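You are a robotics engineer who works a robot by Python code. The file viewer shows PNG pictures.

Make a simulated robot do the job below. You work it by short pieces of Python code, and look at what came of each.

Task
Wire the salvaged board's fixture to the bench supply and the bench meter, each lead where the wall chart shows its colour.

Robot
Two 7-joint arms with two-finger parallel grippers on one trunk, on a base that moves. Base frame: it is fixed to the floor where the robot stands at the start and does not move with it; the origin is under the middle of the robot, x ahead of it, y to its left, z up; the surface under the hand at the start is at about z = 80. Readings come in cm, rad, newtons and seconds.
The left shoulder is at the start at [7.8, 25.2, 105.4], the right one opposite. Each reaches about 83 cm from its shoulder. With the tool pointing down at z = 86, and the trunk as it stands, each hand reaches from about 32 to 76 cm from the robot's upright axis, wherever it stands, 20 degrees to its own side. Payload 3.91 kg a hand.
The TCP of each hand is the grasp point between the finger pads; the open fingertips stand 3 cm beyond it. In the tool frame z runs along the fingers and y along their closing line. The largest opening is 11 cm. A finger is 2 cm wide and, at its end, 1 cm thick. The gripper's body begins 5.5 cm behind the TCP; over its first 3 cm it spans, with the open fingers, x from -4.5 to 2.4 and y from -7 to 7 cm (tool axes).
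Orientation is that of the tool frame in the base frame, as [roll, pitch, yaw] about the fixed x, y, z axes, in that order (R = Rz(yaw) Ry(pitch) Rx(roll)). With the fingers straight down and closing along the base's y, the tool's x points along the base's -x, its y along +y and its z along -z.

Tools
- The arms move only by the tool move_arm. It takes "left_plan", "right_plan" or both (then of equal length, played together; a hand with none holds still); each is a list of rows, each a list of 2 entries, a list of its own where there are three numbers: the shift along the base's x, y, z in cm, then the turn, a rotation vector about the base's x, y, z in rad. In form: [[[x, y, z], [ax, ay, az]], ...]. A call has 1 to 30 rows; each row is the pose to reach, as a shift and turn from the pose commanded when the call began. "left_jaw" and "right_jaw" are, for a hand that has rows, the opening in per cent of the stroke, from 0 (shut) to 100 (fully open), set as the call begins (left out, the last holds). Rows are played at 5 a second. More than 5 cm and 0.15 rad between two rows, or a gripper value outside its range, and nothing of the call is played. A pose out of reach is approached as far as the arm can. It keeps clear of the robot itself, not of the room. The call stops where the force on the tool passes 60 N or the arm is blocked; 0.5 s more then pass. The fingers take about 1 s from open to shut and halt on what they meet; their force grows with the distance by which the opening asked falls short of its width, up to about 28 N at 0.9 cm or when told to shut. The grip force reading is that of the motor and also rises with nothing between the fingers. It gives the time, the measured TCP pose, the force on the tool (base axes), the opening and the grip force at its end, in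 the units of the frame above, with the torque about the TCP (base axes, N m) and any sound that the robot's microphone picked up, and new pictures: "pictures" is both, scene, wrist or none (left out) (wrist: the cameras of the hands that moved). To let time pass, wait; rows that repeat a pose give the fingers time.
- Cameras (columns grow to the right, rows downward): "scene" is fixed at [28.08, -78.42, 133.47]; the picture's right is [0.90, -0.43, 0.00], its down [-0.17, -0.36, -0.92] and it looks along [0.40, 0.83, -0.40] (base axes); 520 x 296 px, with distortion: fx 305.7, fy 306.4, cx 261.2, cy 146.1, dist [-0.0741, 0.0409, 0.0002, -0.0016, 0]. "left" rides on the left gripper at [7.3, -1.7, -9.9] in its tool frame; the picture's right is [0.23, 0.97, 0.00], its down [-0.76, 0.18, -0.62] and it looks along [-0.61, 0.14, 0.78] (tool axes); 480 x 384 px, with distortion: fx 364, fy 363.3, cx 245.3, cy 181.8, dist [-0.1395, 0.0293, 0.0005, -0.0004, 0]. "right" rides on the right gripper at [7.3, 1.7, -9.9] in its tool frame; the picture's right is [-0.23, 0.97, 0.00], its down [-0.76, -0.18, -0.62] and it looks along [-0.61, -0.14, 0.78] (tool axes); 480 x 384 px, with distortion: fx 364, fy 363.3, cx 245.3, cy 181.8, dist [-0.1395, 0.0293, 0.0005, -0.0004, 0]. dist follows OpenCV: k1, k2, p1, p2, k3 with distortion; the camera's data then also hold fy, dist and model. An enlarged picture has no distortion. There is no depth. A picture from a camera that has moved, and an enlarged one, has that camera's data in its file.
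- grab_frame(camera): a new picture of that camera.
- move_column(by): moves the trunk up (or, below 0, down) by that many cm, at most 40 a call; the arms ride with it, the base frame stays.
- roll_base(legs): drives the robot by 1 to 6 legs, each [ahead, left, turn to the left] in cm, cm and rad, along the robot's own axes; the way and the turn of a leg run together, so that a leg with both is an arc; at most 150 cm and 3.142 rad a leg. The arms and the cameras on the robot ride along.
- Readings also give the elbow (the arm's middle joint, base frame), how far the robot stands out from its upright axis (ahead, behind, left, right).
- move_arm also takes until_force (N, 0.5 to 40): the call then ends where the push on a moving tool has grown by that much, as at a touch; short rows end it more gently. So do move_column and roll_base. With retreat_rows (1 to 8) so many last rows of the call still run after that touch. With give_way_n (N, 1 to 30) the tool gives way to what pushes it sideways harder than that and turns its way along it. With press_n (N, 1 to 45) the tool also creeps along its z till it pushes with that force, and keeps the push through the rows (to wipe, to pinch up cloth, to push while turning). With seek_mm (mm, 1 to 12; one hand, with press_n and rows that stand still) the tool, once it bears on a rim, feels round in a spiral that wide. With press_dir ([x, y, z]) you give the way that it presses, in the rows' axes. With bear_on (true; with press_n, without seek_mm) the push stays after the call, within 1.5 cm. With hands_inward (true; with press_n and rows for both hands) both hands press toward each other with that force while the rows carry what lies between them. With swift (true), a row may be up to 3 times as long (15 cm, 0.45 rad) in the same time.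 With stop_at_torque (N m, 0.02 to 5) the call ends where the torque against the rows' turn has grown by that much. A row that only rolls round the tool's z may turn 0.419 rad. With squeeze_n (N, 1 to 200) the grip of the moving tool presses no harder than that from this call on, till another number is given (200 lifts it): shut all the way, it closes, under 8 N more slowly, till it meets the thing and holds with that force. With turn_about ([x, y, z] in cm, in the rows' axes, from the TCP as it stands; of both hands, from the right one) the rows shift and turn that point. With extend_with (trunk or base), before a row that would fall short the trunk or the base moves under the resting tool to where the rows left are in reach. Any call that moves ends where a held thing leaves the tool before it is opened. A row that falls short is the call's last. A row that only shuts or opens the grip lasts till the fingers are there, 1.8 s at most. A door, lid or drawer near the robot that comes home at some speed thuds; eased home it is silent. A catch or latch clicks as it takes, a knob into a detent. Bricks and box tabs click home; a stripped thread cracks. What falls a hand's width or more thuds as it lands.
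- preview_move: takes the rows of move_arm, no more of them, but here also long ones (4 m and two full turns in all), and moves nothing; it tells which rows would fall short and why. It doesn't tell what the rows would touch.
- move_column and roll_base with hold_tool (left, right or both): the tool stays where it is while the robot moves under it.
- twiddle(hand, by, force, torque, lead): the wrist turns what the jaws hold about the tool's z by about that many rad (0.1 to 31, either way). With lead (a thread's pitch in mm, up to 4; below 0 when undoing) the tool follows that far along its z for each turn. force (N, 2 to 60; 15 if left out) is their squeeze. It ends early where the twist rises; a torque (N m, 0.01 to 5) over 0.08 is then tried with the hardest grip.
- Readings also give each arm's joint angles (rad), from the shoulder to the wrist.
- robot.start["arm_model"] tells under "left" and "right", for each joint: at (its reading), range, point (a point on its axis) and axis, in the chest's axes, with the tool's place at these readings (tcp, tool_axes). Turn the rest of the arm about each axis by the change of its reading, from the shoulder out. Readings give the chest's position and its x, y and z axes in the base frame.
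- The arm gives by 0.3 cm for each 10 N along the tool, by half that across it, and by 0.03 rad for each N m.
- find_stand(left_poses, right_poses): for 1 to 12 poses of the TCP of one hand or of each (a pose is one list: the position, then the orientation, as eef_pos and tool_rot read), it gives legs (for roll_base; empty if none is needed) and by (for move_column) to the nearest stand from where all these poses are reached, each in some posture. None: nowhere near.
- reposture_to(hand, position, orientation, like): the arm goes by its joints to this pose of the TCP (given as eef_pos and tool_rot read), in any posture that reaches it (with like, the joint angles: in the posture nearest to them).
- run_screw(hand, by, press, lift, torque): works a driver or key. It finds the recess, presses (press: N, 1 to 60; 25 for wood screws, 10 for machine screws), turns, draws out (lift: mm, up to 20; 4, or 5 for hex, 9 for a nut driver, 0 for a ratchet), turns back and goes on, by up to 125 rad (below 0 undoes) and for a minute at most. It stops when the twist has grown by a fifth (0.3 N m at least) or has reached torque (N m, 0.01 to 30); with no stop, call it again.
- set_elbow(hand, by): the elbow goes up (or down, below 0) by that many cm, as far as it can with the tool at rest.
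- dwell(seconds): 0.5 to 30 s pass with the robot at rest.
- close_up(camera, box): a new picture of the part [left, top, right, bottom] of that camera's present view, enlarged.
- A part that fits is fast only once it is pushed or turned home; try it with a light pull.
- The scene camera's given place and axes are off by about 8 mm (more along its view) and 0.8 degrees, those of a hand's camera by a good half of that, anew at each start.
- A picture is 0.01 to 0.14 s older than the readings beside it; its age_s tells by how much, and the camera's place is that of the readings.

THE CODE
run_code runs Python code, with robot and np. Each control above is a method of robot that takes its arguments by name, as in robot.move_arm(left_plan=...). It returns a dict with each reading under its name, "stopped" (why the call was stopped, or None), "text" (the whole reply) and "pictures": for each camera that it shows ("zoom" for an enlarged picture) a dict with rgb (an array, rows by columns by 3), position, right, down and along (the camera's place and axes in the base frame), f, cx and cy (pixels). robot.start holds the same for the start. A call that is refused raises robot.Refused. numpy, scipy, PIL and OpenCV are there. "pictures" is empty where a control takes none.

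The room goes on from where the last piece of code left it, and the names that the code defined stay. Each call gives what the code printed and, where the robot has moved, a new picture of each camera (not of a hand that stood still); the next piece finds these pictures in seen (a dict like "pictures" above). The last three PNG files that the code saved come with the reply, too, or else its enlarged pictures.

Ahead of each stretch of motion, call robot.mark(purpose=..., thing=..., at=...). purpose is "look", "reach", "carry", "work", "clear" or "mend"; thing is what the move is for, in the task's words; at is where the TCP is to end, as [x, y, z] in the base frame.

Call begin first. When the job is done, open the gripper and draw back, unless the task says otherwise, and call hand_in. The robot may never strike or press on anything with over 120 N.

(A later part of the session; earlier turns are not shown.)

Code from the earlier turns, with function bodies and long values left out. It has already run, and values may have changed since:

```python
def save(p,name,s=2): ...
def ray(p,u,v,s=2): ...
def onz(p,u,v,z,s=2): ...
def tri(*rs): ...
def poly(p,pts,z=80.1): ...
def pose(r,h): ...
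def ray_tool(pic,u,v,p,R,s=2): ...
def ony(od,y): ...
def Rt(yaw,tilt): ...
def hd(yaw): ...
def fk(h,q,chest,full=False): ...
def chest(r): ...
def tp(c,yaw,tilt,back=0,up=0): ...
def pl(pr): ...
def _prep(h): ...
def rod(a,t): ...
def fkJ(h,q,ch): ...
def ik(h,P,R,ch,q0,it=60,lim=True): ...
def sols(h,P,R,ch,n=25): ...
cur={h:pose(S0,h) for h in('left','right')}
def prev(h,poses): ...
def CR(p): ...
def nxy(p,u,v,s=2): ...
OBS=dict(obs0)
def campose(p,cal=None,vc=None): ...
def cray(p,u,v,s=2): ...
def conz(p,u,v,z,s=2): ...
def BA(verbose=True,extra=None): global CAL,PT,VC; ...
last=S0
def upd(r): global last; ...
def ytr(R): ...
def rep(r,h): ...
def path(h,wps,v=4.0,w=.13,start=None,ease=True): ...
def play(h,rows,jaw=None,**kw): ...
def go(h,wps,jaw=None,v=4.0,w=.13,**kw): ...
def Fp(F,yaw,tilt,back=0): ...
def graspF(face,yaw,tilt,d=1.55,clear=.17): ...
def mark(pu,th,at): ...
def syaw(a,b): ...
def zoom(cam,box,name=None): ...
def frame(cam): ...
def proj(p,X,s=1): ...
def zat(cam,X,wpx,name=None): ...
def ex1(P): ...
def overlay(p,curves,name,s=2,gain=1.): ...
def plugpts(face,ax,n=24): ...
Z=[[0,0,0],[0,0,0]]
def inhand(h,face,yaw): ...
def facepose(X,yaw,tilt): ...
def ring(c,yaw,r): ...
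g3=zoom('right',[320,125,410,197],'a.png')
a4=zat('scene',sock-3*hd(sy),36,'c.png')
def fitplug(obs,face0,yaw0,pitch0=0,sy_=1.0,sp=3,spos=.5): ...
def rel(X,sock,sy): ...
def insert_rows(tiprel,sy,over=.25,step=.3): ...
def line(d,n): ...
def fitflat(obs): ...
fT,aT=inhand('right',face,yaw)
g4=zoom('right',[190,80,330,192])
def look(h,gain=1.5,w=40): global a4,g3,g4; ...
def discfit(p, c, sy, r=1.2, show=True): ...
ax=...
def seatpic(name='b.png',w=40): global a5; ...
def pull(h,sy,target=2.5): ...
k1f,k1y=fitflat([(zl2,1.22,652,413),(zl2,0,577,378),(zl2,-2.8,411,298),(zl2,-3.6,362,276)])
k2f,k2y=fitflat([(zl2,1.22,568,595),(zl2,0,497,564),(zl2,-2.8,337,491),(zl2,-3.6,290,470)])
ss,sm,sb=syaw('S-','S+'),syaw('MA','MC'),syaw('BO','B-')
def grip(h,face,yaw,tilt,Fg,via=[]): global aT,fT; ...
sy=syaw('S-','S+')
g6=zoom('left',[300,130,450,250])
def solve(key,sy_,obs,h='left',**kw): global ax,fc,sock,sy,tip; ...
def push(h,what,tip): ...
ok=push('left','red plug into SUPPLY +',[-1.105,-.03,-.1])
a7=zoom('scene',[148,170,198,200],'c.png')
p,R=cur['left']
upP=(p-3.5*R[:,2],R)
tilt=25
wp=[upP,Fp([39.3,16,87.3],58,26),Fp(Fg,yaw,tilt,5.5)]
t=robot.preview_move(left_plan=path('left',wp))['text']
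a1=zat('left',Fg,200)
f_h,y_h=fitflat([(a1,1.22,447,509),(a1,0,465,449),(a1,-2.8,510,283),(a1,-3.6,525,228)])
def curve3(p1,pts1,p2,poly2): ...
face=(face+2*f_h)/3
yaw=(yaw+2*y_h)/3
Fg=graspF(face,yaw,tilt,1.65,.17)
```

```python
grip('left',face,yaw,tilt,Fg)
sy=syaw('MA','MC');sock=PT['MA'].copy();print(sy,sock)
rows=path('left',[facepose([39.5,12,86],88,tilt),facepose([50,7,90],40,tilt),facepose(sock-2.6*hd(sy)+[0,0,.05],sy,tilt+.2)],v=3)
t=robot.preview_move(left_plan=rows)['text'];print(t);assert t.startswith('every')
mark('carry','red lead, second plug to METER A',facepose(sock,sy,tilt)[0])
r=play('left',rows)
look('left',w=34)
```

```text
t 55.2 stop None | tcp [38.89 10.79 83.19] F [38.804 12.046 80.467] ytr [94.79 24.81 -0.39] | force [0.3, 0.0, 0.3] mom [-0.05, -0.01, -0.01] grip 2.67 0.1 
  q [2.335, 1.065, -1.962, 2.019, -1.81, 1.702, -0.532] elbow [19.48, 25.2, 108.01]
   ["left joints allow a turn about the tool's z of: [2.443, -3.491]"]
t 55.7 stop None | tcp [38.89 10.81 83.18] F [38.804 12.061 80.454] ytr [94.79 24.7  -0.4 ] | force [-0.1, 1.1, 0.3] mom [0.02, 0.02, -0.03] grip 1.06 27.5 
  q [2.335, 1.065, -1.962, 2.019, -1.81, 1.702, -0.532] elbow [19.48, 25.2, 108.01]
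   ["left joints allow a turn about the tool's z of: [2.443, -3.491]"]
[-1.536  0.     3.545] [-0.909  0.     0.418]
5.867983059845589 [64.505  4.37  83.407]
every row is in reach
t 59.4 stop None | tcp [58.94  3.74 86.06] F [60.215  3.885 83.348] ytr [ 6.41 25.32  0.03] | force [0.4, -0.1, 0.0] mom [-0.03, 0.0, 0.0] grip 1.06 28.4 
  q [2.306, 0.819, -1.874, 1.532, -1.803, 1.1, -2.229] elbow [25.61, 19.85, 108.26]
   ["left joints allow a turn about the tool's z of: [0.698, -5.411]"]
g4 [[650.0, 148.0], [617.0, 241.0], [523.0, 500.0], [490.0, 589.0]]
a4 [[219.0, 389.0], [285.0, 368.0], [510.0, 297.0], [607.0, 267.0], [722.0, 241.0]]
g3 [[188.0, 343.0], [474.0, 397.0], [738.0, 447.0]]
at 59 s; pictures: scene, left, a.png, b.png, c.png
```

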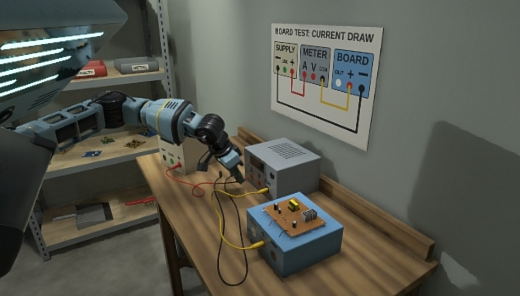

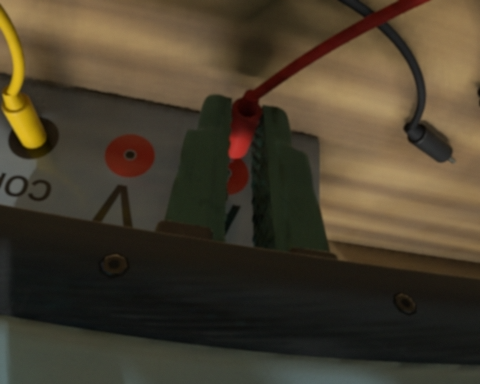

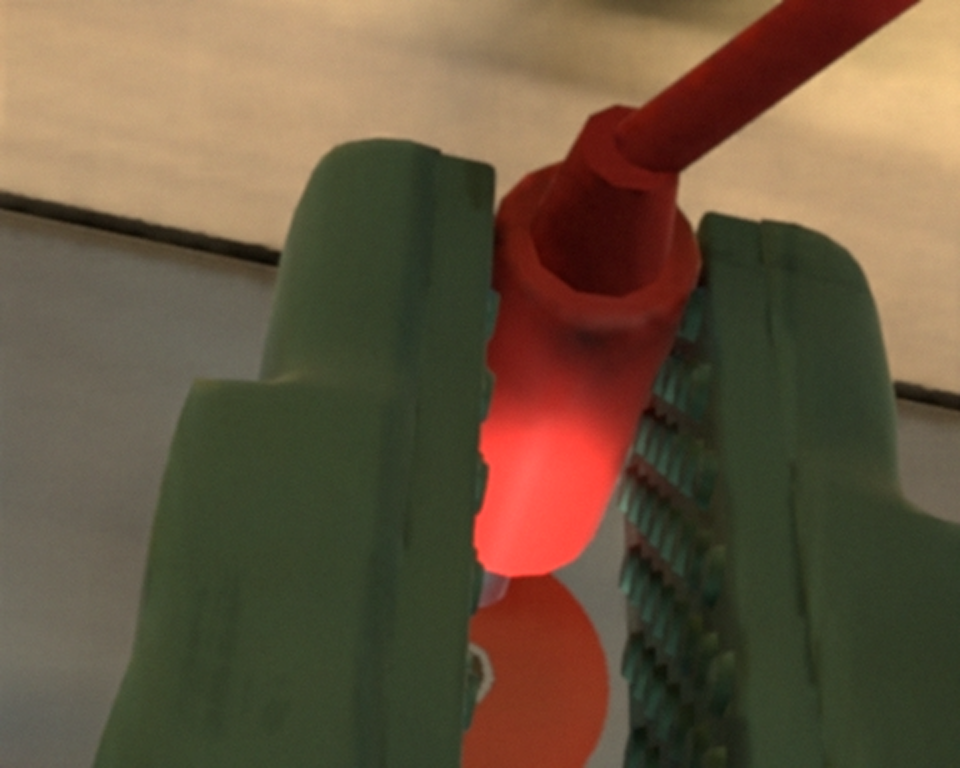

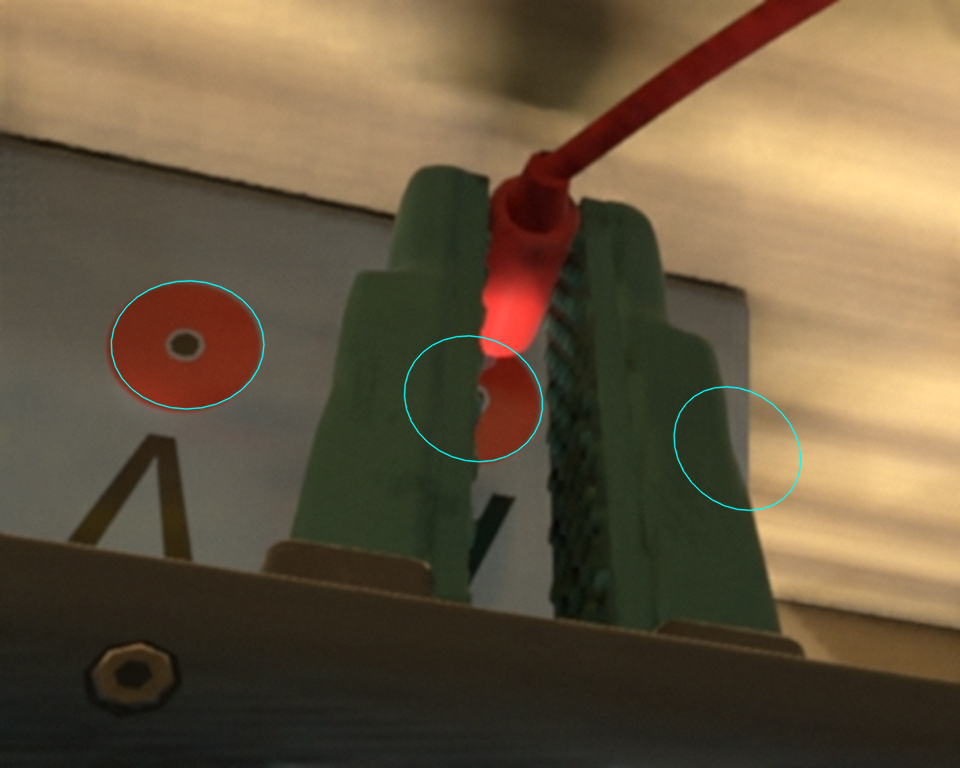

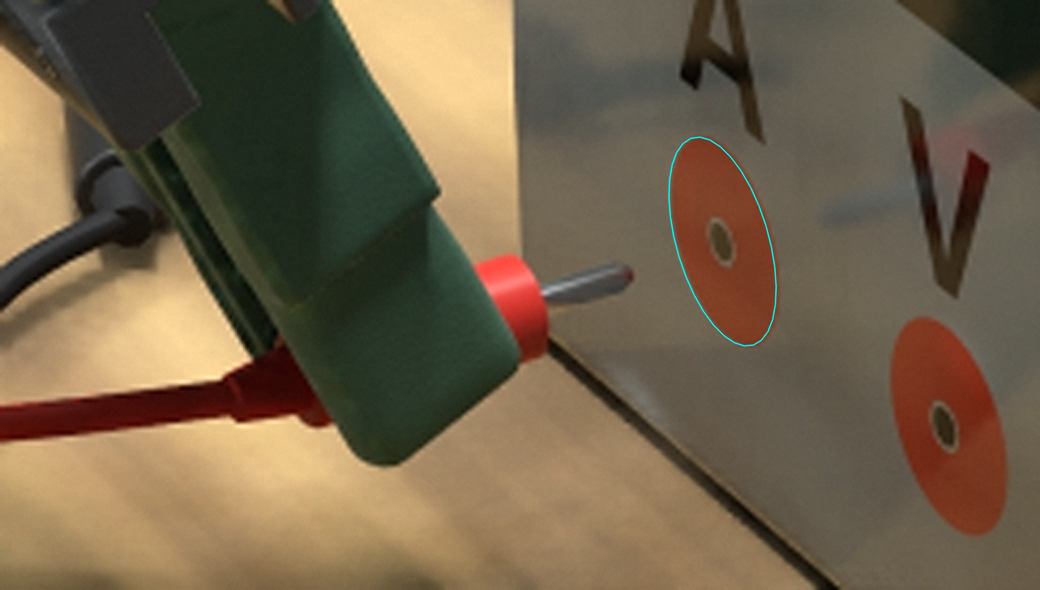

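```python
OBS['MV']+=[(g3,185,344),(a4,944,426)];OBS['MA']+=[(a4,721,242),(g4,456,673)]
solve('MA',('MA','MC'),[(g4,-3.6,630,147),(a4,-3.6,231,398),(g4,-2.8,603,238),(g4,0,515,502),(a4,0,519,308),(a4,1.22,618,277),(g4,1.22,483,589)])
assert abs(tip[1])<.2 and abs(tip[2])<.2
def pull(h,sy,target=2.5):
    f=np.array(last[h+'_force'])@hd(sy);d=(target-f)*.045;pa=cur[h][0]+3*cur[h][1][:,2]
    r=play(h,line(-d*hd(sy),2));f2=np.array(r[h+'_force'])@hd(sy);mv=(cur[h][0]+3*cur[h][1][:,2]-pa)@hd(sy)
    print('pull',round(d,2),'force',round(f2,1),'moved',round(mv,2));return f2,mv
ok=push('left','red plug into METER A',tip);print(ok)
a6=zoom('scene',[150,150,290,235],'a.png')
a7=zoom('scene',[205,162,245,187],'c.png');overlay(a7,plugpts(k1f,hd(k1y))+plugpts(k2f,hd(k2y)),'c.png',gain=1.5)
```

```text
cost 19.30819130358164 finger [0.949 2.857]
{'scene': array([ 0.43 , -0.146,  0.268,  0.001, -0.001,  0.005]), 'right': array([-0.068,  0.178, -0.227,  0.004, -0.006,  0.001]), 'left': array([ 0.078,  0.197,  0.174, -0.007,  0.002, -0.   ])}
{'l0': array([-0.001, -0.034,  0.003, -0.001, -0.   , -0.001]), 'l27.86_-3.12_120.55': array([-0.006,  0.029,  0.016,  0.001, -0.   ,  0.001]), 'l29.80_15.38_90.72': array([ 0.011, -0.012,  0.068,  0.001, -0.001, -0.   ]), 'l48.34_0.77_91.78': array([ 0.005,  0.016, -0.023, -0.   ,  0.   ,  0.   ]), 'l49.97_-1.09_92.27': array([ 0.011, -0.004, -0.013, -0.   , -0.   , -0.   ]), 'r0': array([-0.013, -0.02 ,  0.015, -0.   ,  0.   , -0.   ]), 'r37.49_-25.89_92.65': array([-0.004, -0.073, -0.04 , -0.001,  0.001, -0.001]), 'r40.17_-25.77_92.53': array([ 0.003,  0.072,  0.042,  0.001, -0.001,  0.001]), 'r48.98_-5.37_91.82': array([-0.023, -0.008, -0.038, -0.   ,  0.001, -0.   ]), 'r50.84_4.83_94.01': array([ 0.012,  0.034, -0.029,  0.001, -0.   ,  0.   ])}
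[64.515  4.375 83.414] 5.7968054000984885
plug [61.949  4.051 83.409  6.927  0.744] res [ 0.8 -0.1  0.4 -0.1 -0.6  0.3 -0.5 -1.3  0.7 -1.3 -0.4 -1.3  0.1 -0.5  0.2 -0.  -0.2  0.5  0.2]
face [-2.586 -0.063 -0.005] tip [-1.186 -0.035  0.013]
t 62.4 stop stopped in row 12 (left hand): the force on the tool changed by as much as was asked; the commanded pose now lies on the row's line, as far along as the tool got | tcp [61.53  4.04 86.16] F [62.766  4.194 83.431] ytr [ 5.99 24.52  0.5 ] | force [-6.6, 2.1, 2.8] mom [0.06, 0.11, 0.05] grip 1.06 27.8 
  q [2.279, 0.749, -1.85, 1.381, -1.754, 1.1, -2.332] elbow [27.29, 18.08, 107.74]
   ["left joints allow a turn about the tool's z of: [0.698, -5.411]", 'heard: snap', "stopped in row 12 (left hand): the force on the tool changed by as much as was asked; the commanded pose now lies on the row's line, as far along as the tool got"]
[2.607 0.037 0.1  ]
t 62.9 stop None | tcp [61.62  4.15 86.02] F [62.904  4.286 83.312] ytr [ 6.09 25.5  -0.03] | force [3.6, 2.0, 0.2] mom [0.04, -0.06, 0.06] grip 1.06 27.7 
  q [2.279, 0.763, -1.85, 1.403, -1.772, 1.086, -2.311] elbow [27.04, 18.27, 107.72]
   ["left joints allow a turn about the tool's z of: [0.698, -5.411]"]
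pull 0.4 force 3.8 moved 0.15
True
at 63 s; pictures: scene, left, b.png, a.png, c.png
```

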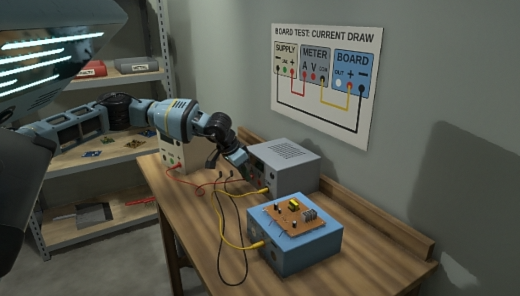

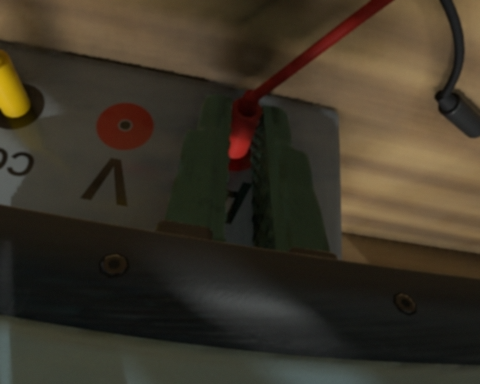

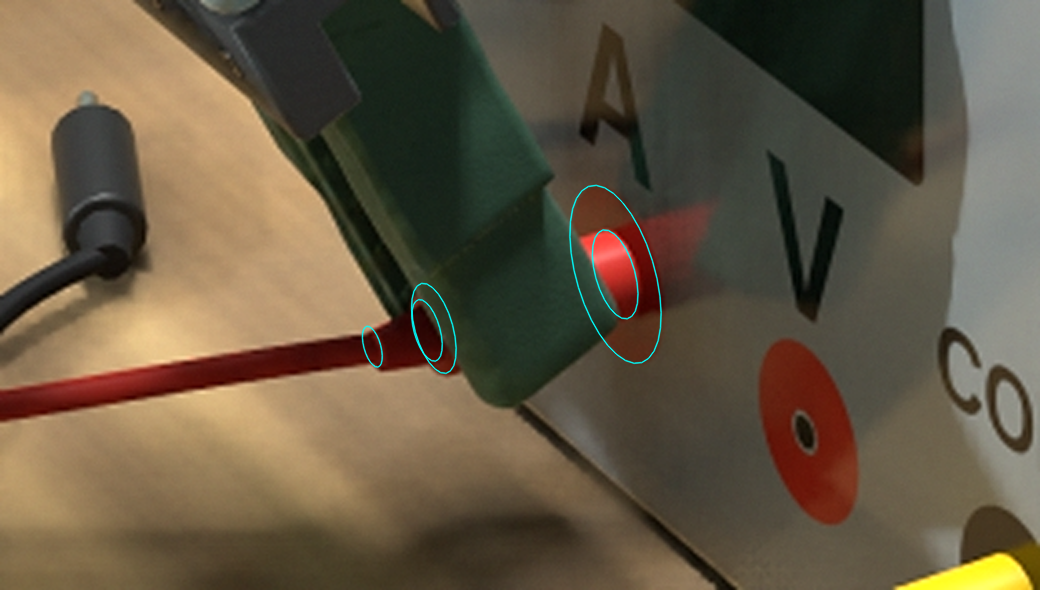

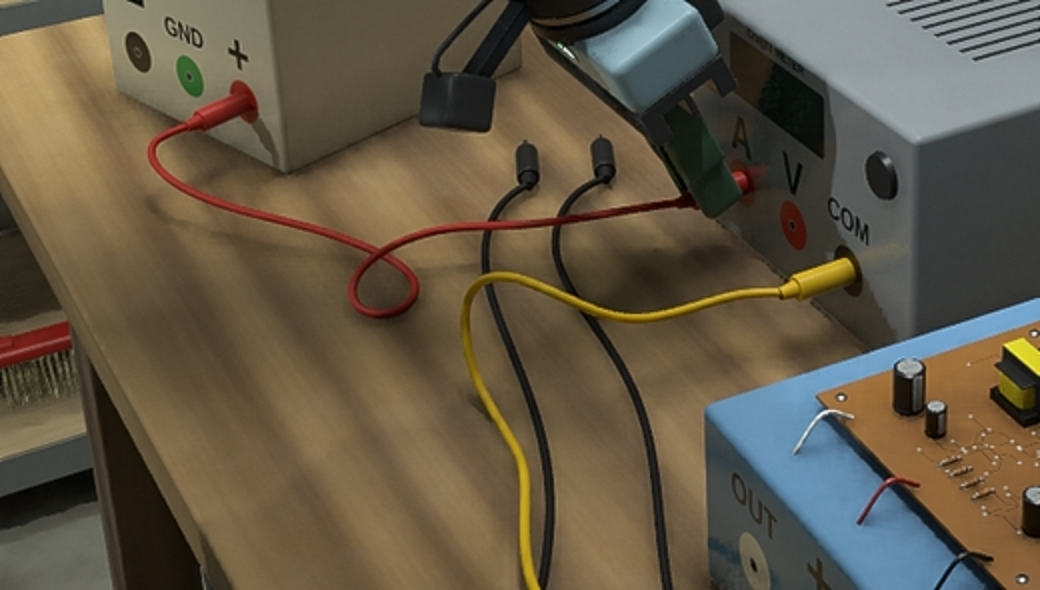

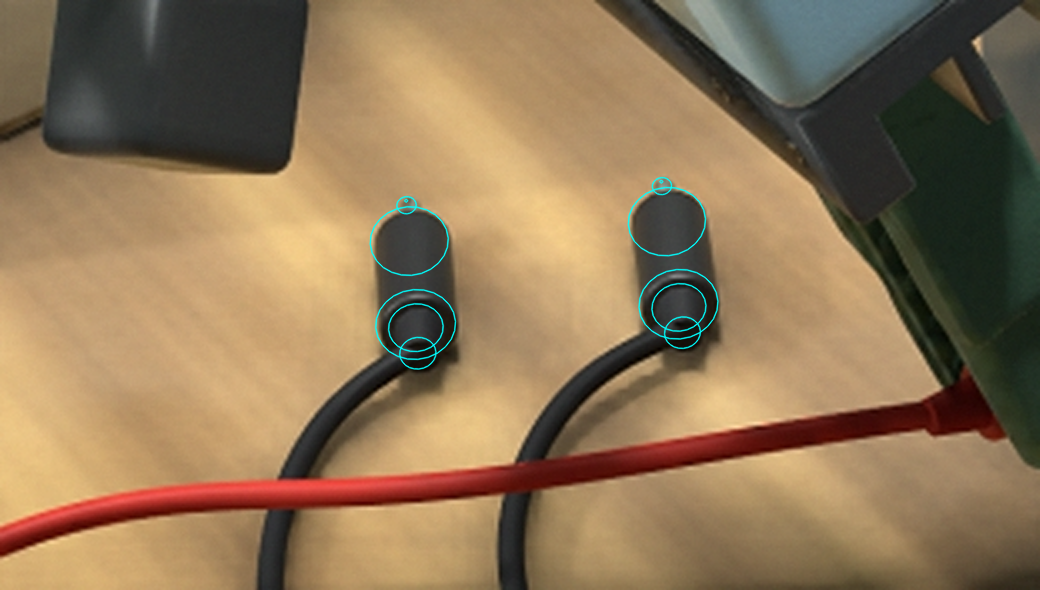

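```python
face,yaw=k1f.copy(),73.6
p,R=cur['left'];upP=(p-3.5*R[:,2],R)
tilt=30;Fg=graspF(face,yaw,tilt,1.65,.17)
wp=[upP,Fp([58,9.5,87],42,28),Fp(Fg,yaw,tilt,5)]
t=robot.preview_move(left_plan=path('left',wp))['text'];print(t);assert t.startswith('every')
mark('clear','red plug in METER A',upP[0])
play('left',[Z],jaw=26)
mark('reach','black lead, first plug',Fp(Fg,yaw,tilt)[0])
r=go('left',wp)
a1=zat('left',Fg,200);overlay(a1,plugpts(face,hd(yaw))+plugpts(k2f,hd(k2y)),'a.png',gain=1.5)
a6=zoom('scene',[170,120,310,205],'b.png')
```

```text
every row is in reach
t 63.5 stop None | tcp [61.29  3.96 85.89] F [62.548  4.109 83.171] ytr [ 6.13 24.98  0.29] | force [-0.1, 0.2, -0.4] mom [-0.01, 0.02, -0.02] grip 2.87 0.1 
  q [2.281, 0.761, -1.852, 1.403, -1.768, 1.093, -2.313] elbow [27.05, 18.12, 108.09]
   ["left joints allow a turn about the tool's z of: [0.698, -5.411]"]
t 66.2 stop None | tcp [56.17 11.85 87.75] F [56.611 13.293 85.157] ytr [73.58 30.2  -0.33] | force [0.2, 0.5, 0.0] mom [-0.01, 0.04, 0.0] grip 2.87 0.0 
  q [2.335, 0.749, -1.913, 1.414, -1.894, 1.574, -1.183] elbow [26.64, 18.23, 109.38]
   ["left joints allow a turn about the tool's z of: [1.745, -4.538]"]
at 66 s; pictures: scene, left, a.png, b.png
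```

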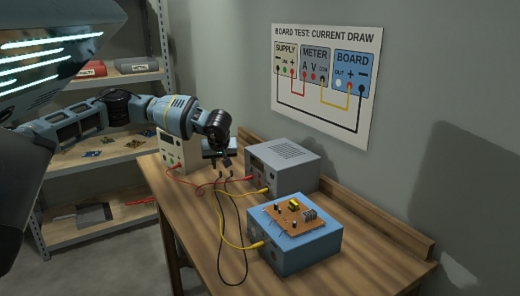

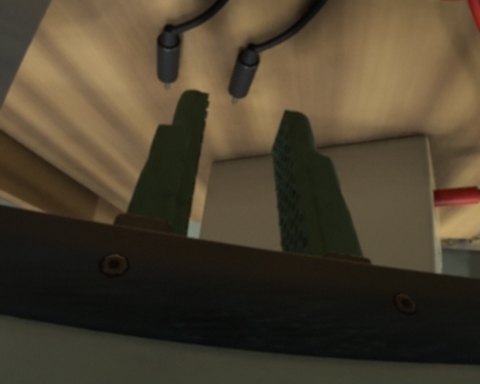

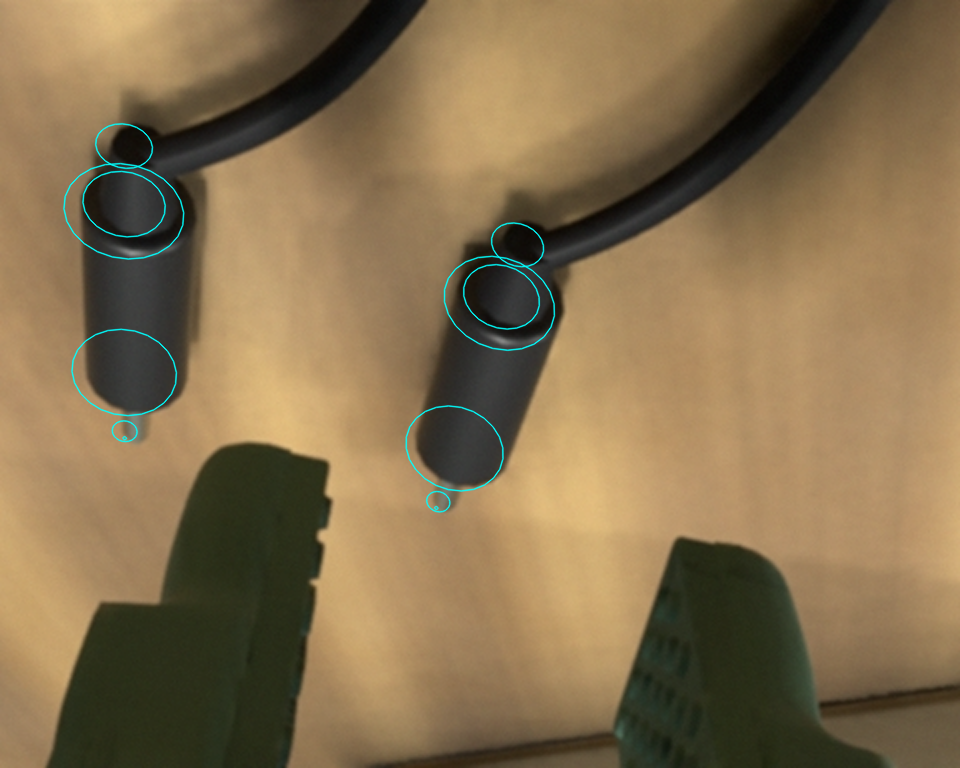

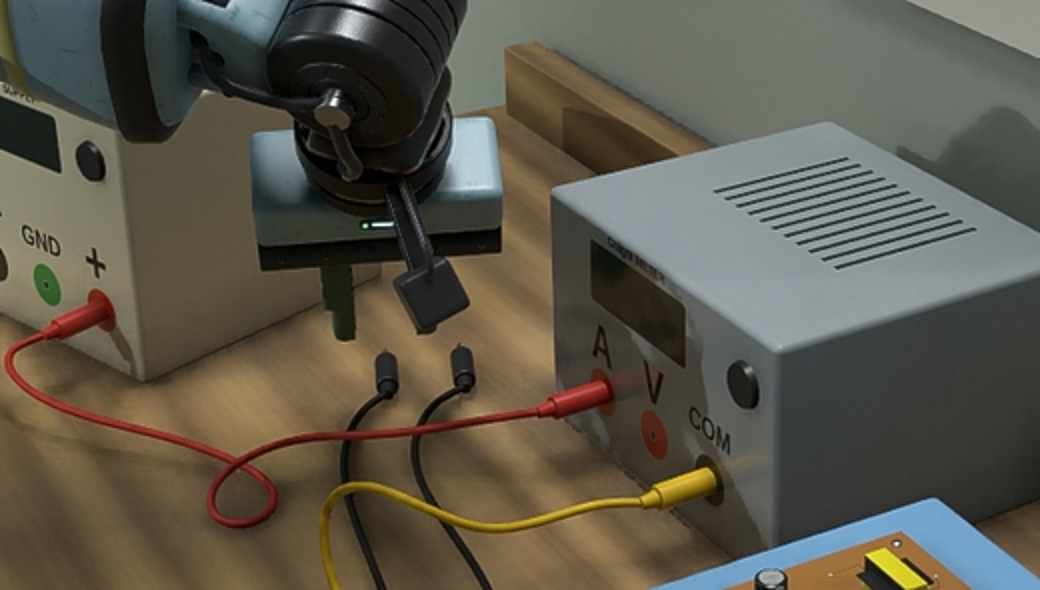

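```python
face=face+.04*hd(yaw+90);Fg=graspF(face,yaw,tilt,1.65,.17)
grip('left',face,yaw,tilt,Fg)
sy=syaw('S-','S+');sock=PT['S-'].copy();print(sy,sock)
rows=path('left',[facepose([55.5,16.8,84.5],73,tilt),facepose([46,15,89.5],62,tilt),facepose([38.5,22,90],38,tilt),facepose([37.6,29.8,86],27,tilt),facepose(sock-2.6*hd(sy)+[0,0,.05],sy-.3,tilt)],v=2.6)
t=robot.preview_move(left_plan=rows)['text'];print(len(rows),t);assert t.startswith('every')
mark('carry','black lead, first plug to SUPPLY -',facepose(sock,sy,tilt)[0])
r=play('left',rows)
look('left',w=34,gain=1.8)
```

```text
t 67.7 stop None | tcp [56.54 13.98 83.31] F [56.961 15.434 80.72 ] ytr [73.53 30.31  0.18] | force [-0.4, 0.2, 0.7] mom [-0.02, 0.02, 0.01] grip 2.87 0.2 
  q [2.255, 0.754, -1.93, 1.347, -1.934, 1.485, -1.211] elbow [27.31, 18.03, 107.25]
   ["left joints allow a turn about the tool's z of: [1.745, -4.363]"]
t 68.2 stop None | tcp [56.53 13.98 83.3 ] F [56.951 15.434 80.71 ] ytr [73.53 30.31  0.18] | force [1.2, 0.3, -0.4] mom [0.01, -0.04, 0.02] grip 1.05 28.2 
  q [2.255, 0.754, -1.93, 1.347, -1.934, 1.485, -1.211] elbow [27.31, 18.03, 107.25]
   ["left joints allow a turn about the tool's z of: [1.745, -4.363]"]
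[-1.516  0.     4.013] [-0.863  0.     0.505]
24.561917197027572 [40.501 32.753 83.406]
18 every row is in reach
t 72.2 stop None | tcp [35.28 30.33 86.18] F [36.643 30.947 83.58 ] ytr [24.51 29.91 -0.08] | force [-0.4, -0.6, -0.4] mom [-0.02, 0.0, 0.0] grip 1.04 27.6 
  q [2.559, 1.831, -1.983, 2.033, -1.997, 1.199, -2.433] elbow [-3.68, 30.16, 101.71]
   ["left joints allow a turn about the tool's z of: [0.524, -5.411]"]
g4 [[611.0, 176.0], [581.0, 254.0], [499.0, 469.0], [470.0, 544.0]]
a4 [[262.0, 397.0], [320.0, 375.0], [520.0, 299.0], [605.0, 267.0], [687.0, 237.0]]
g3 [[197.0, 312.0], [476.0, 365.0], [736.0, 414.0]]
at 73 s; pictures: scene, left, a.png, b.png, c.png
```

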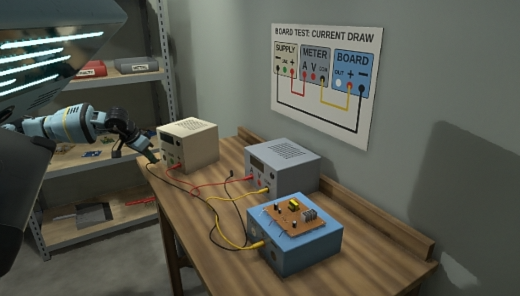

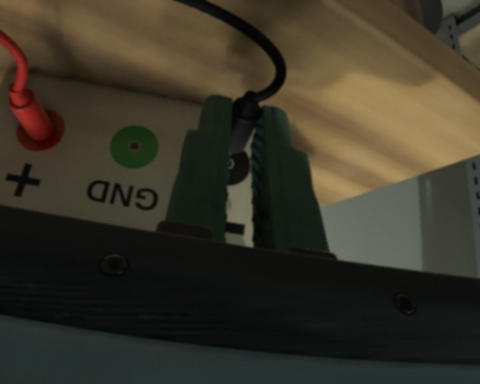

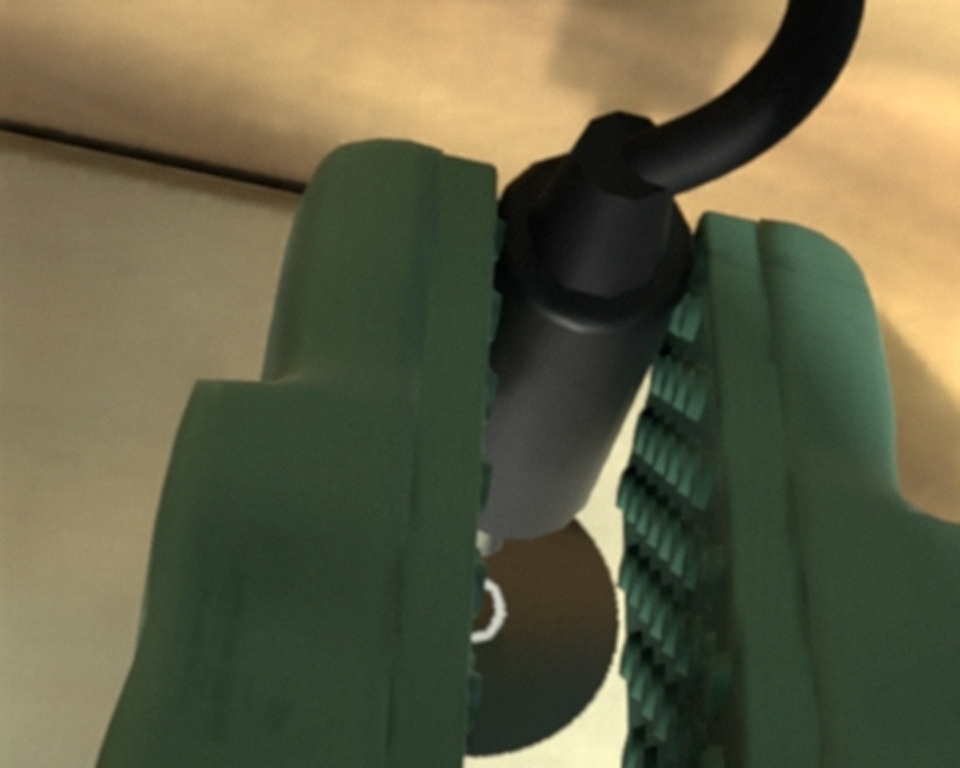

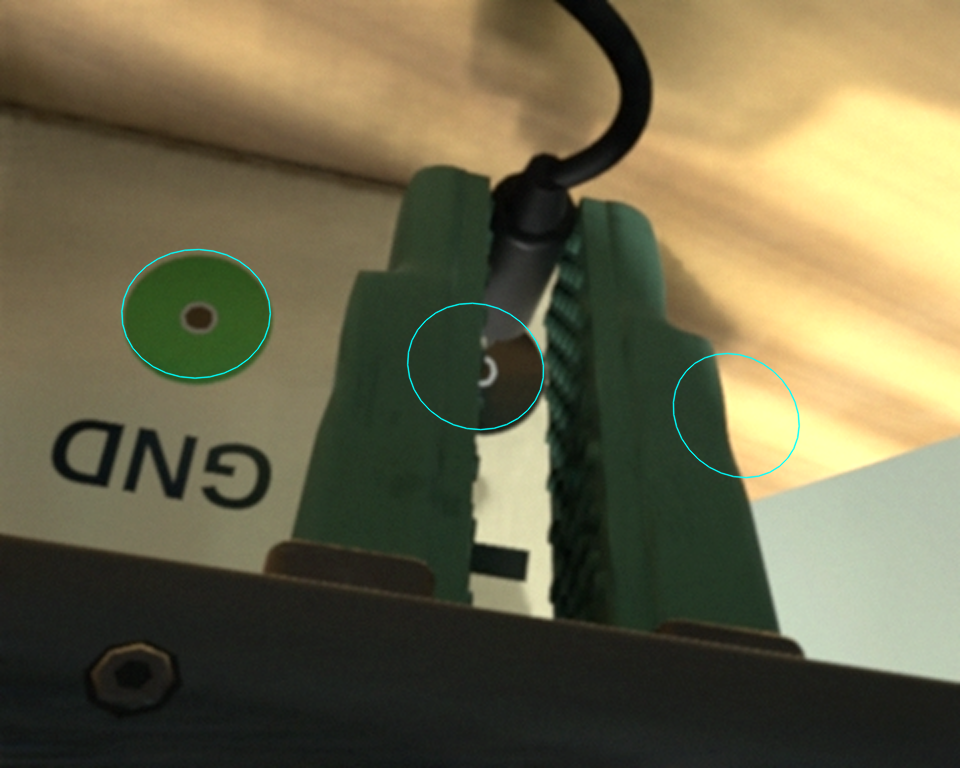

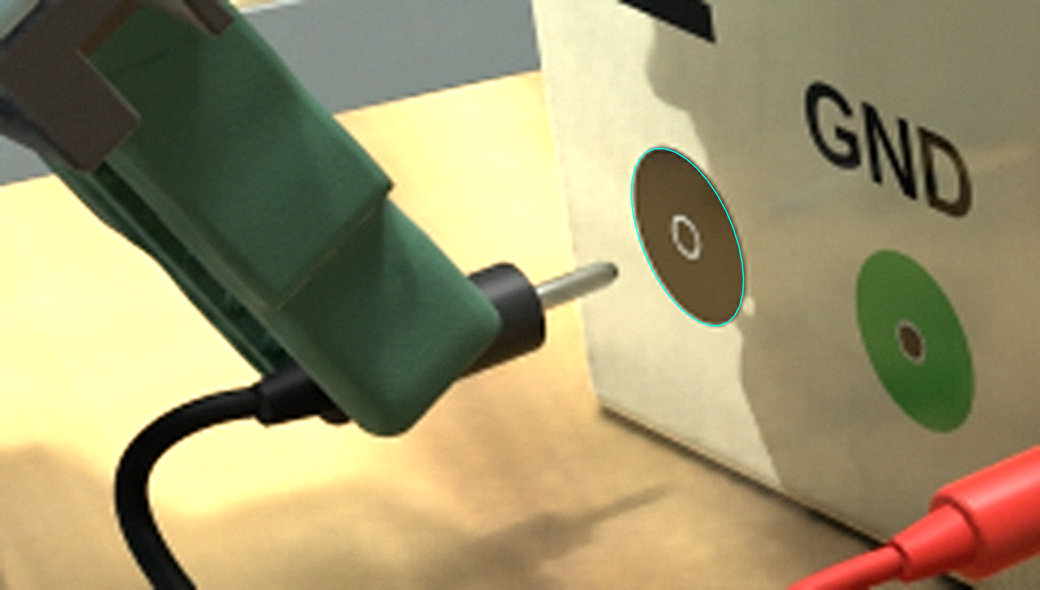

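```python
OBS['SG']+=[(g3,198,317),(a4,910,342)];OBS['S-']+=[(a4,685,237),(g4,468,607)]
import io,contextlib
_BA=BA
def BA(*a):
    with contextlib.redirect_stdout(io.StringIO()): _BA(*a)
solve('S-',('S-','S+'),[(g4,-3.6,622,155),(a4,-3.6,263,403),(g4,-2.8,599,234),(g4,0,511,462),(a4,0,516,306),(a4,1.22,605,273),(g4,1.22,482,537)])
assert abs(tip[1])<.2 and abs(tip[2])<.2 and abs(ax[2])<.05
ok=push('left','black plug into SUPPLY -',tip);print(ok)
a6=zoom('scene',[130,150,300,260],'a.png')
a7=zoom('scene',[205,162,245,187],'c.png');overlay(a7,plugpts(k2f,hd(k2y)),'c.png',gain=1.5)
```

```text
[40.496 32.804 83.419] 24.537432524874365
plug [38.269 31.684 83.42  24.698  0.435] res [ 1.   0.2 -0.4  1.2 -1.3  0.6  0.1 -0.8  0.8 -0.4 -0.7 -0.6  0.1 -0.1 -0.1 -0.  -0.1  0.2  0.1]
face [-2.492 -0.094  0.001] tip [-1.092 -0.09   0.011]
t 76.1 stop stopped in row 11 (left hand): the force on the tool changed by as much as was asked; the commanded pose now lies on the row's line, as far along as the tool got | tcp [37.59 31.39 86.14] F [38.906 31.963 83.506] ytr [24.15 28.59 -0.33] | force [-7.3, -2.9, 2.8] mom [-0.07, 0.11, 0.05] grip 1.03 28.5 
  q [2.531, 1.749, -1.976, 1.922, -1.943, 1.164, -2.468] elbow [-1.28, 30.67, 102.78]
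   ["left joints allow a turn about the tool's z of: [0.524, -5.411]", 'heard: snap', "stopped in row 11 (left hand): the force on the tool changed by as much as was asked; the commanded pose now lies on the row's line, as far along as the tool got"]
[ 2.542  0.005 -0.04 ]
t 76.6 stop None | tcp [37.54 31.36 86.09] F [38.907 31.973 83.491] ytr [24.2  29.97 -0.03] | force [2.5, 1.7, 1.1] mom [0.08, -0.11, 0.01] grip 1.04 27.6 
  q [2.527, 1.761, -1.974, 1.943, -1.97, 1.152, -2.454] elbow [-1.93, 30.57, 103.09]
   ["left joints allow a turn about the tool's z of: [0.524, -5.411]"]
pull 0.47 force 3.0 moved 0.0
True
at 77 s; pictures: scene, left, b.png, a.png, c.png
```

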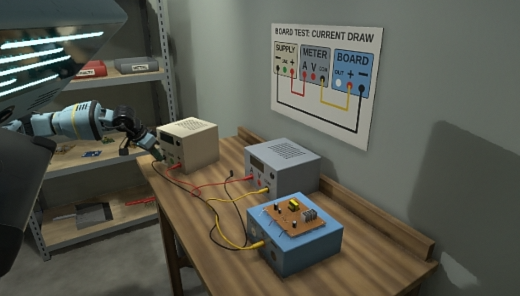

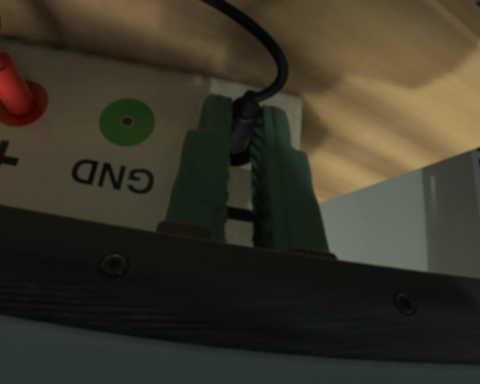

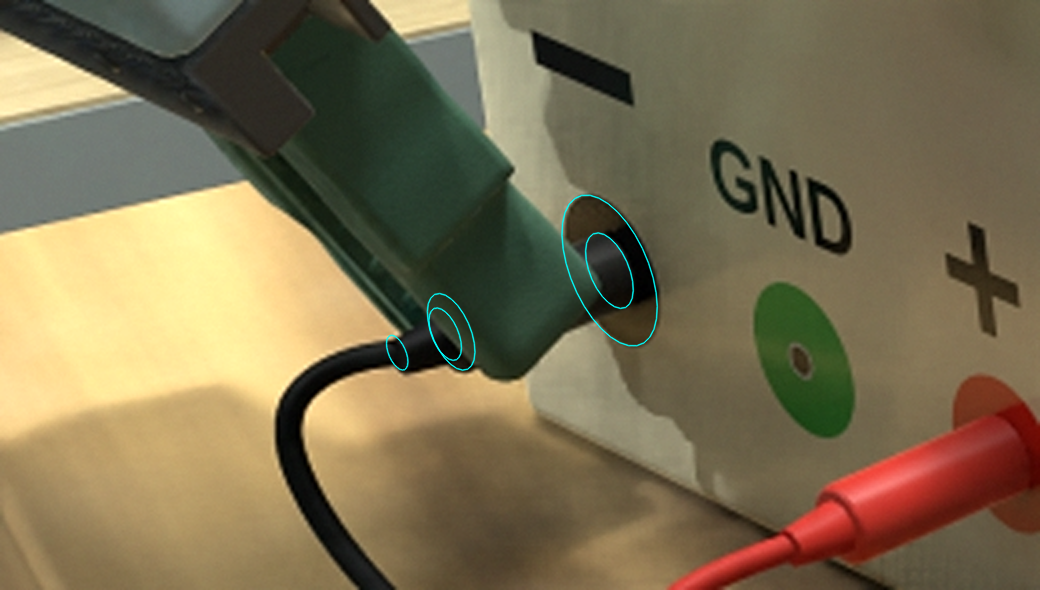

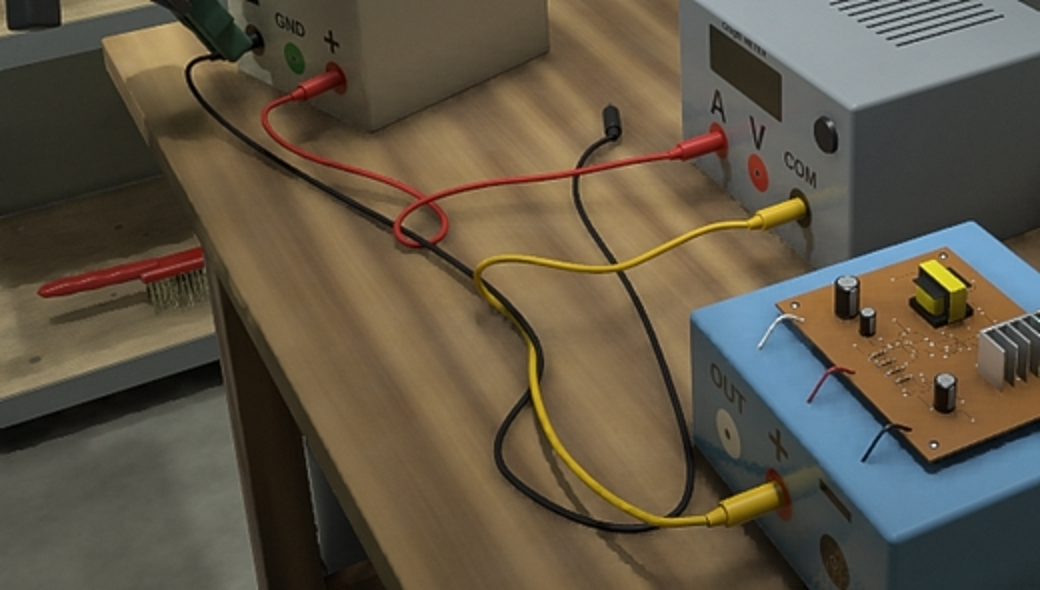

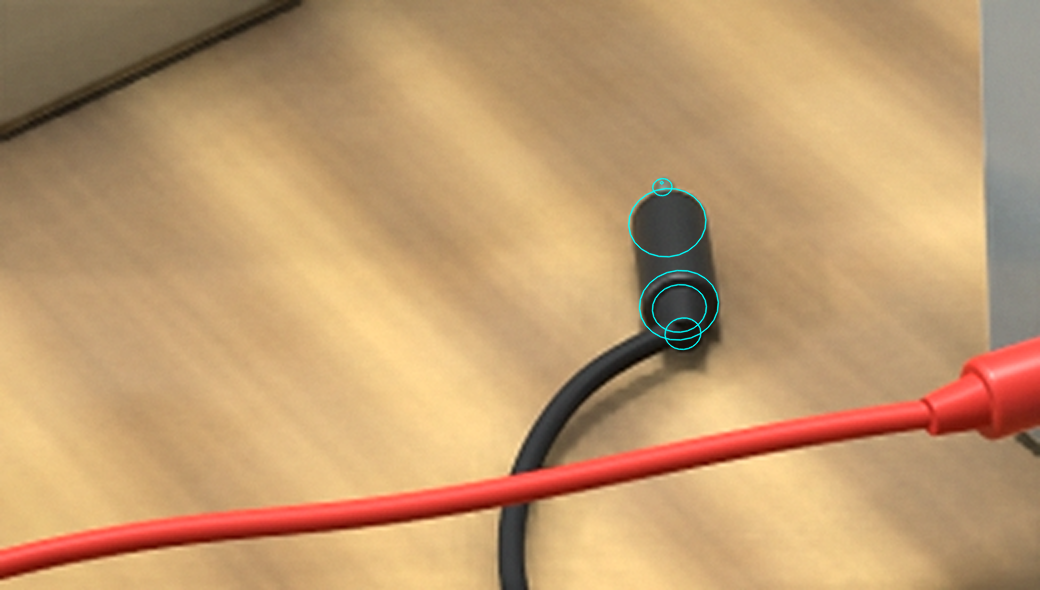

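```python
p,R=cur['left'];upP=(p-3.5*R[:,2],R)
tilt=2;yaw=80
cen=k2f-1.65*hd(k2y);face=cen+1.65*hd(yaw);Fg=graspF(face,yaw,tilt,1.65,.2)
wp=[upP,Fp([37.5,23,89.5],35,28),Fp([46,14.5,90],58,19),Fp([58,14.2,89.5],77,5),Fp(Fg,yaw,tilt,5)]
t=robot.preview_move(left_plan=path('left',wp))['text'];print(t);assert t.startswith('every')
mark('clear','black plug in SUPPLY -',upP[0])
play('left',[Z],jaw=27)
mark('reach','black lead, second plug',Fp(Fg,yaw,tilt)[0])
r=go('left',wp)
a1=zat('left',Fg,200);overlay(a1,plugpts(k2f,hd(k2y)),'a.png',gain=1.5)
a6=zoom('scene',[180,125,300,195])
p,R=cur['left']
def boxc(p,R,x0,x1,w,z): return np.array([p+R@np.array(c) for c in[(x0,-w,z),(x1,-w,z),(x1,w,z),(x0,w,z),(x0,-w,z)]])
mc=PT['MV']+9.5*hd(sm+90);mc[2]=92.1
overlay(a6,[boxc(p,R,-2.4,2.4,5.6,-5.5),boxc(p,R,-2.4,2.4,5.6,-9),np.array([mc+16*hd(sm),mc,mc-[0,0,12]])],'b.png',gain=1.3)
```

```text
every row is in reach
t 77.2 stop None | tcp [37.25 31.35 85.91] F [38.621 31.973 83.316] ytr [24.32 30.14  0.08] | force [0.3, 0.1, 0.6] mom [0.0, -0.01, -0.03] grip 2.93 0.1 
  q [2.524, 1.766, -1.976, 1.95, -1.976, 1.148, -2.45] elbow [-2.18, 30.53, 102.74]
   ["left joints allow a turn about the tool's z of: [0.524, -5.411]"]
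t 80.4 stop None | tcp [60.93 14.39 88.47] F [60.946 14.491 85.472] ytr [79.96  1.95  0.03] | force [0.3, -0.5, 0.6] mom [0.0, 0.0, -0.02] grip 2.93 0.1 
  q [2.251, 0.604, -1.782, 0.717, -1.433, 1.538, -1.644] elbow [29.93, 14.01, 107.56]
   ["left joints allow a turn about the tool's z of: [1.222, -4.712]"]
at 80 s; pictures: scene, left, a.png, b.png
```

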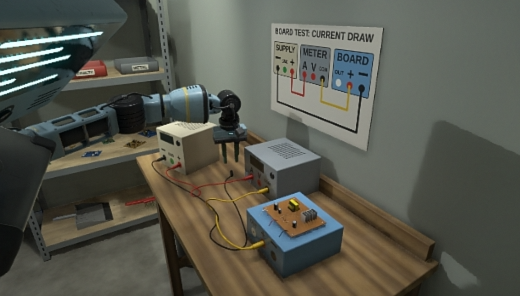

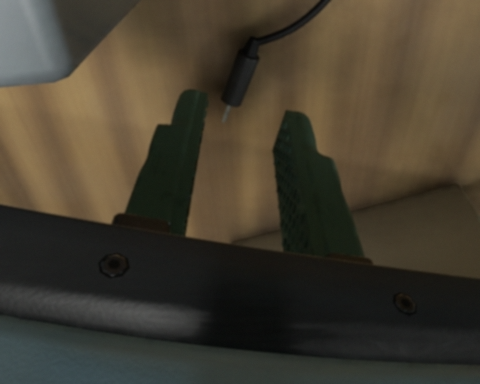

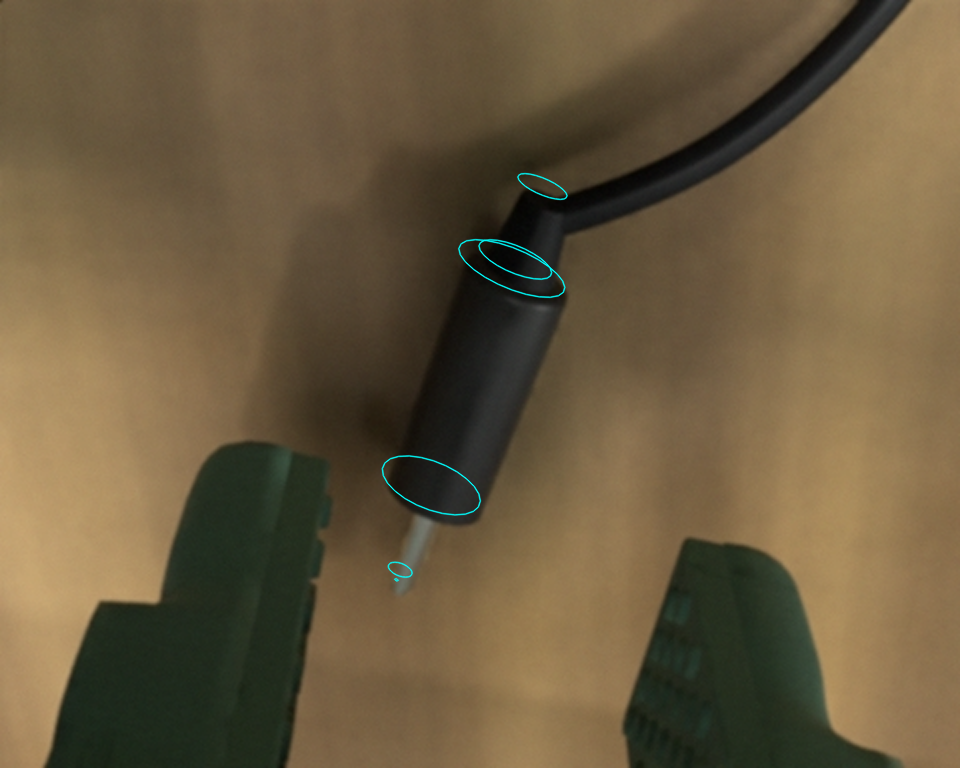

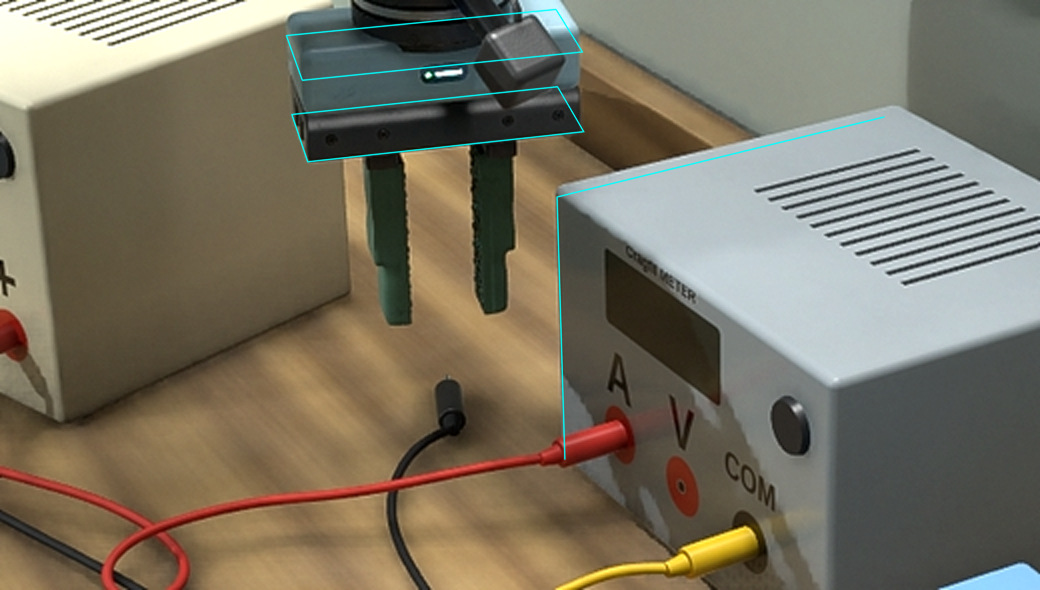

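```python
f_h,y_h=fitflat([(a1,1.22,403,585),(a1,0,435,497),(a1,-3.6,545,204)])
cen=(2*f_h+k2f)/3-1.6*hd(k2y);face=cen+1.6*hd(yaw);Fg=graspF(face,yaw,tilt,1.6,.18)
grip('left',face,yaw,tilt,Fg)
gg=zoom('left',[160,75,320,203]);p,R=cur['left'];overlay(gg,plugpts(p+R@fT,R@aT),'a.png',gain=1.8)
sy=syaw('BO','B-');sock=PT['B-'].copy();print(sy,sock)
wp=[facepose([61,15.8,87],79,3),facepose([57,11,102],62,16),facepose([53.5,-4,109],38,26),facepose([50,-24,101],14,14),facepose([49.3,-31.3,89],5,3),facepose(sock-2.6*hd(sy)+[0,0,.03],sy-.3,tilt)]
rows=path('left',wp,v=3.3);print(len(rows),robot.preview_move(left_plan=rows)['text'])
```

```text
face [61.358 16.159 80.6  ] yaw 73.3 scale 1.001 res [0.02 0.02 0.  ]
t 81.8 stop None | tcp [60.79 14.26 83.05] F [60.806 14.361 80.052] ytr [79.96  1.95  0.03] | force [1.0, 0.1, -1.0] mom [-0.01, -0.01, 0.04] grip 2.93 0.1 
  q [2.162, 0.607, -1.78, 0.728, -1.445, 1.449, -1.632] elbow [30.07, 13.81, 105.06]
   ["left joints allow a turn about the tool's z of: [1.222, -4.538]"]
t 82.6 stop None | tcp [60.79 14.26 83.06] F [60.806 14.361 80.062] ytr [79.96  1.95  0.03] | force [0.2, 0.0, 1.5] mom [0.05, -0.02, -0.01] grip 1.06 27.9 
  q [2.164, 0.607, -1.78, 0.728, -1.445, 1.449, -1.632] elbow [30.07, 13.81, 105.06]
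   ["left joints allow a turn about the tool's z of: [1.222, -4.538]"]
[-1.839  0.     2.524] [-0.999  0.     0.034]
3.6837668157793493 [ 53.928 -31.386  83.421]
27 every row is in reach
at 83 s; pictures: scene, left, a.png
```

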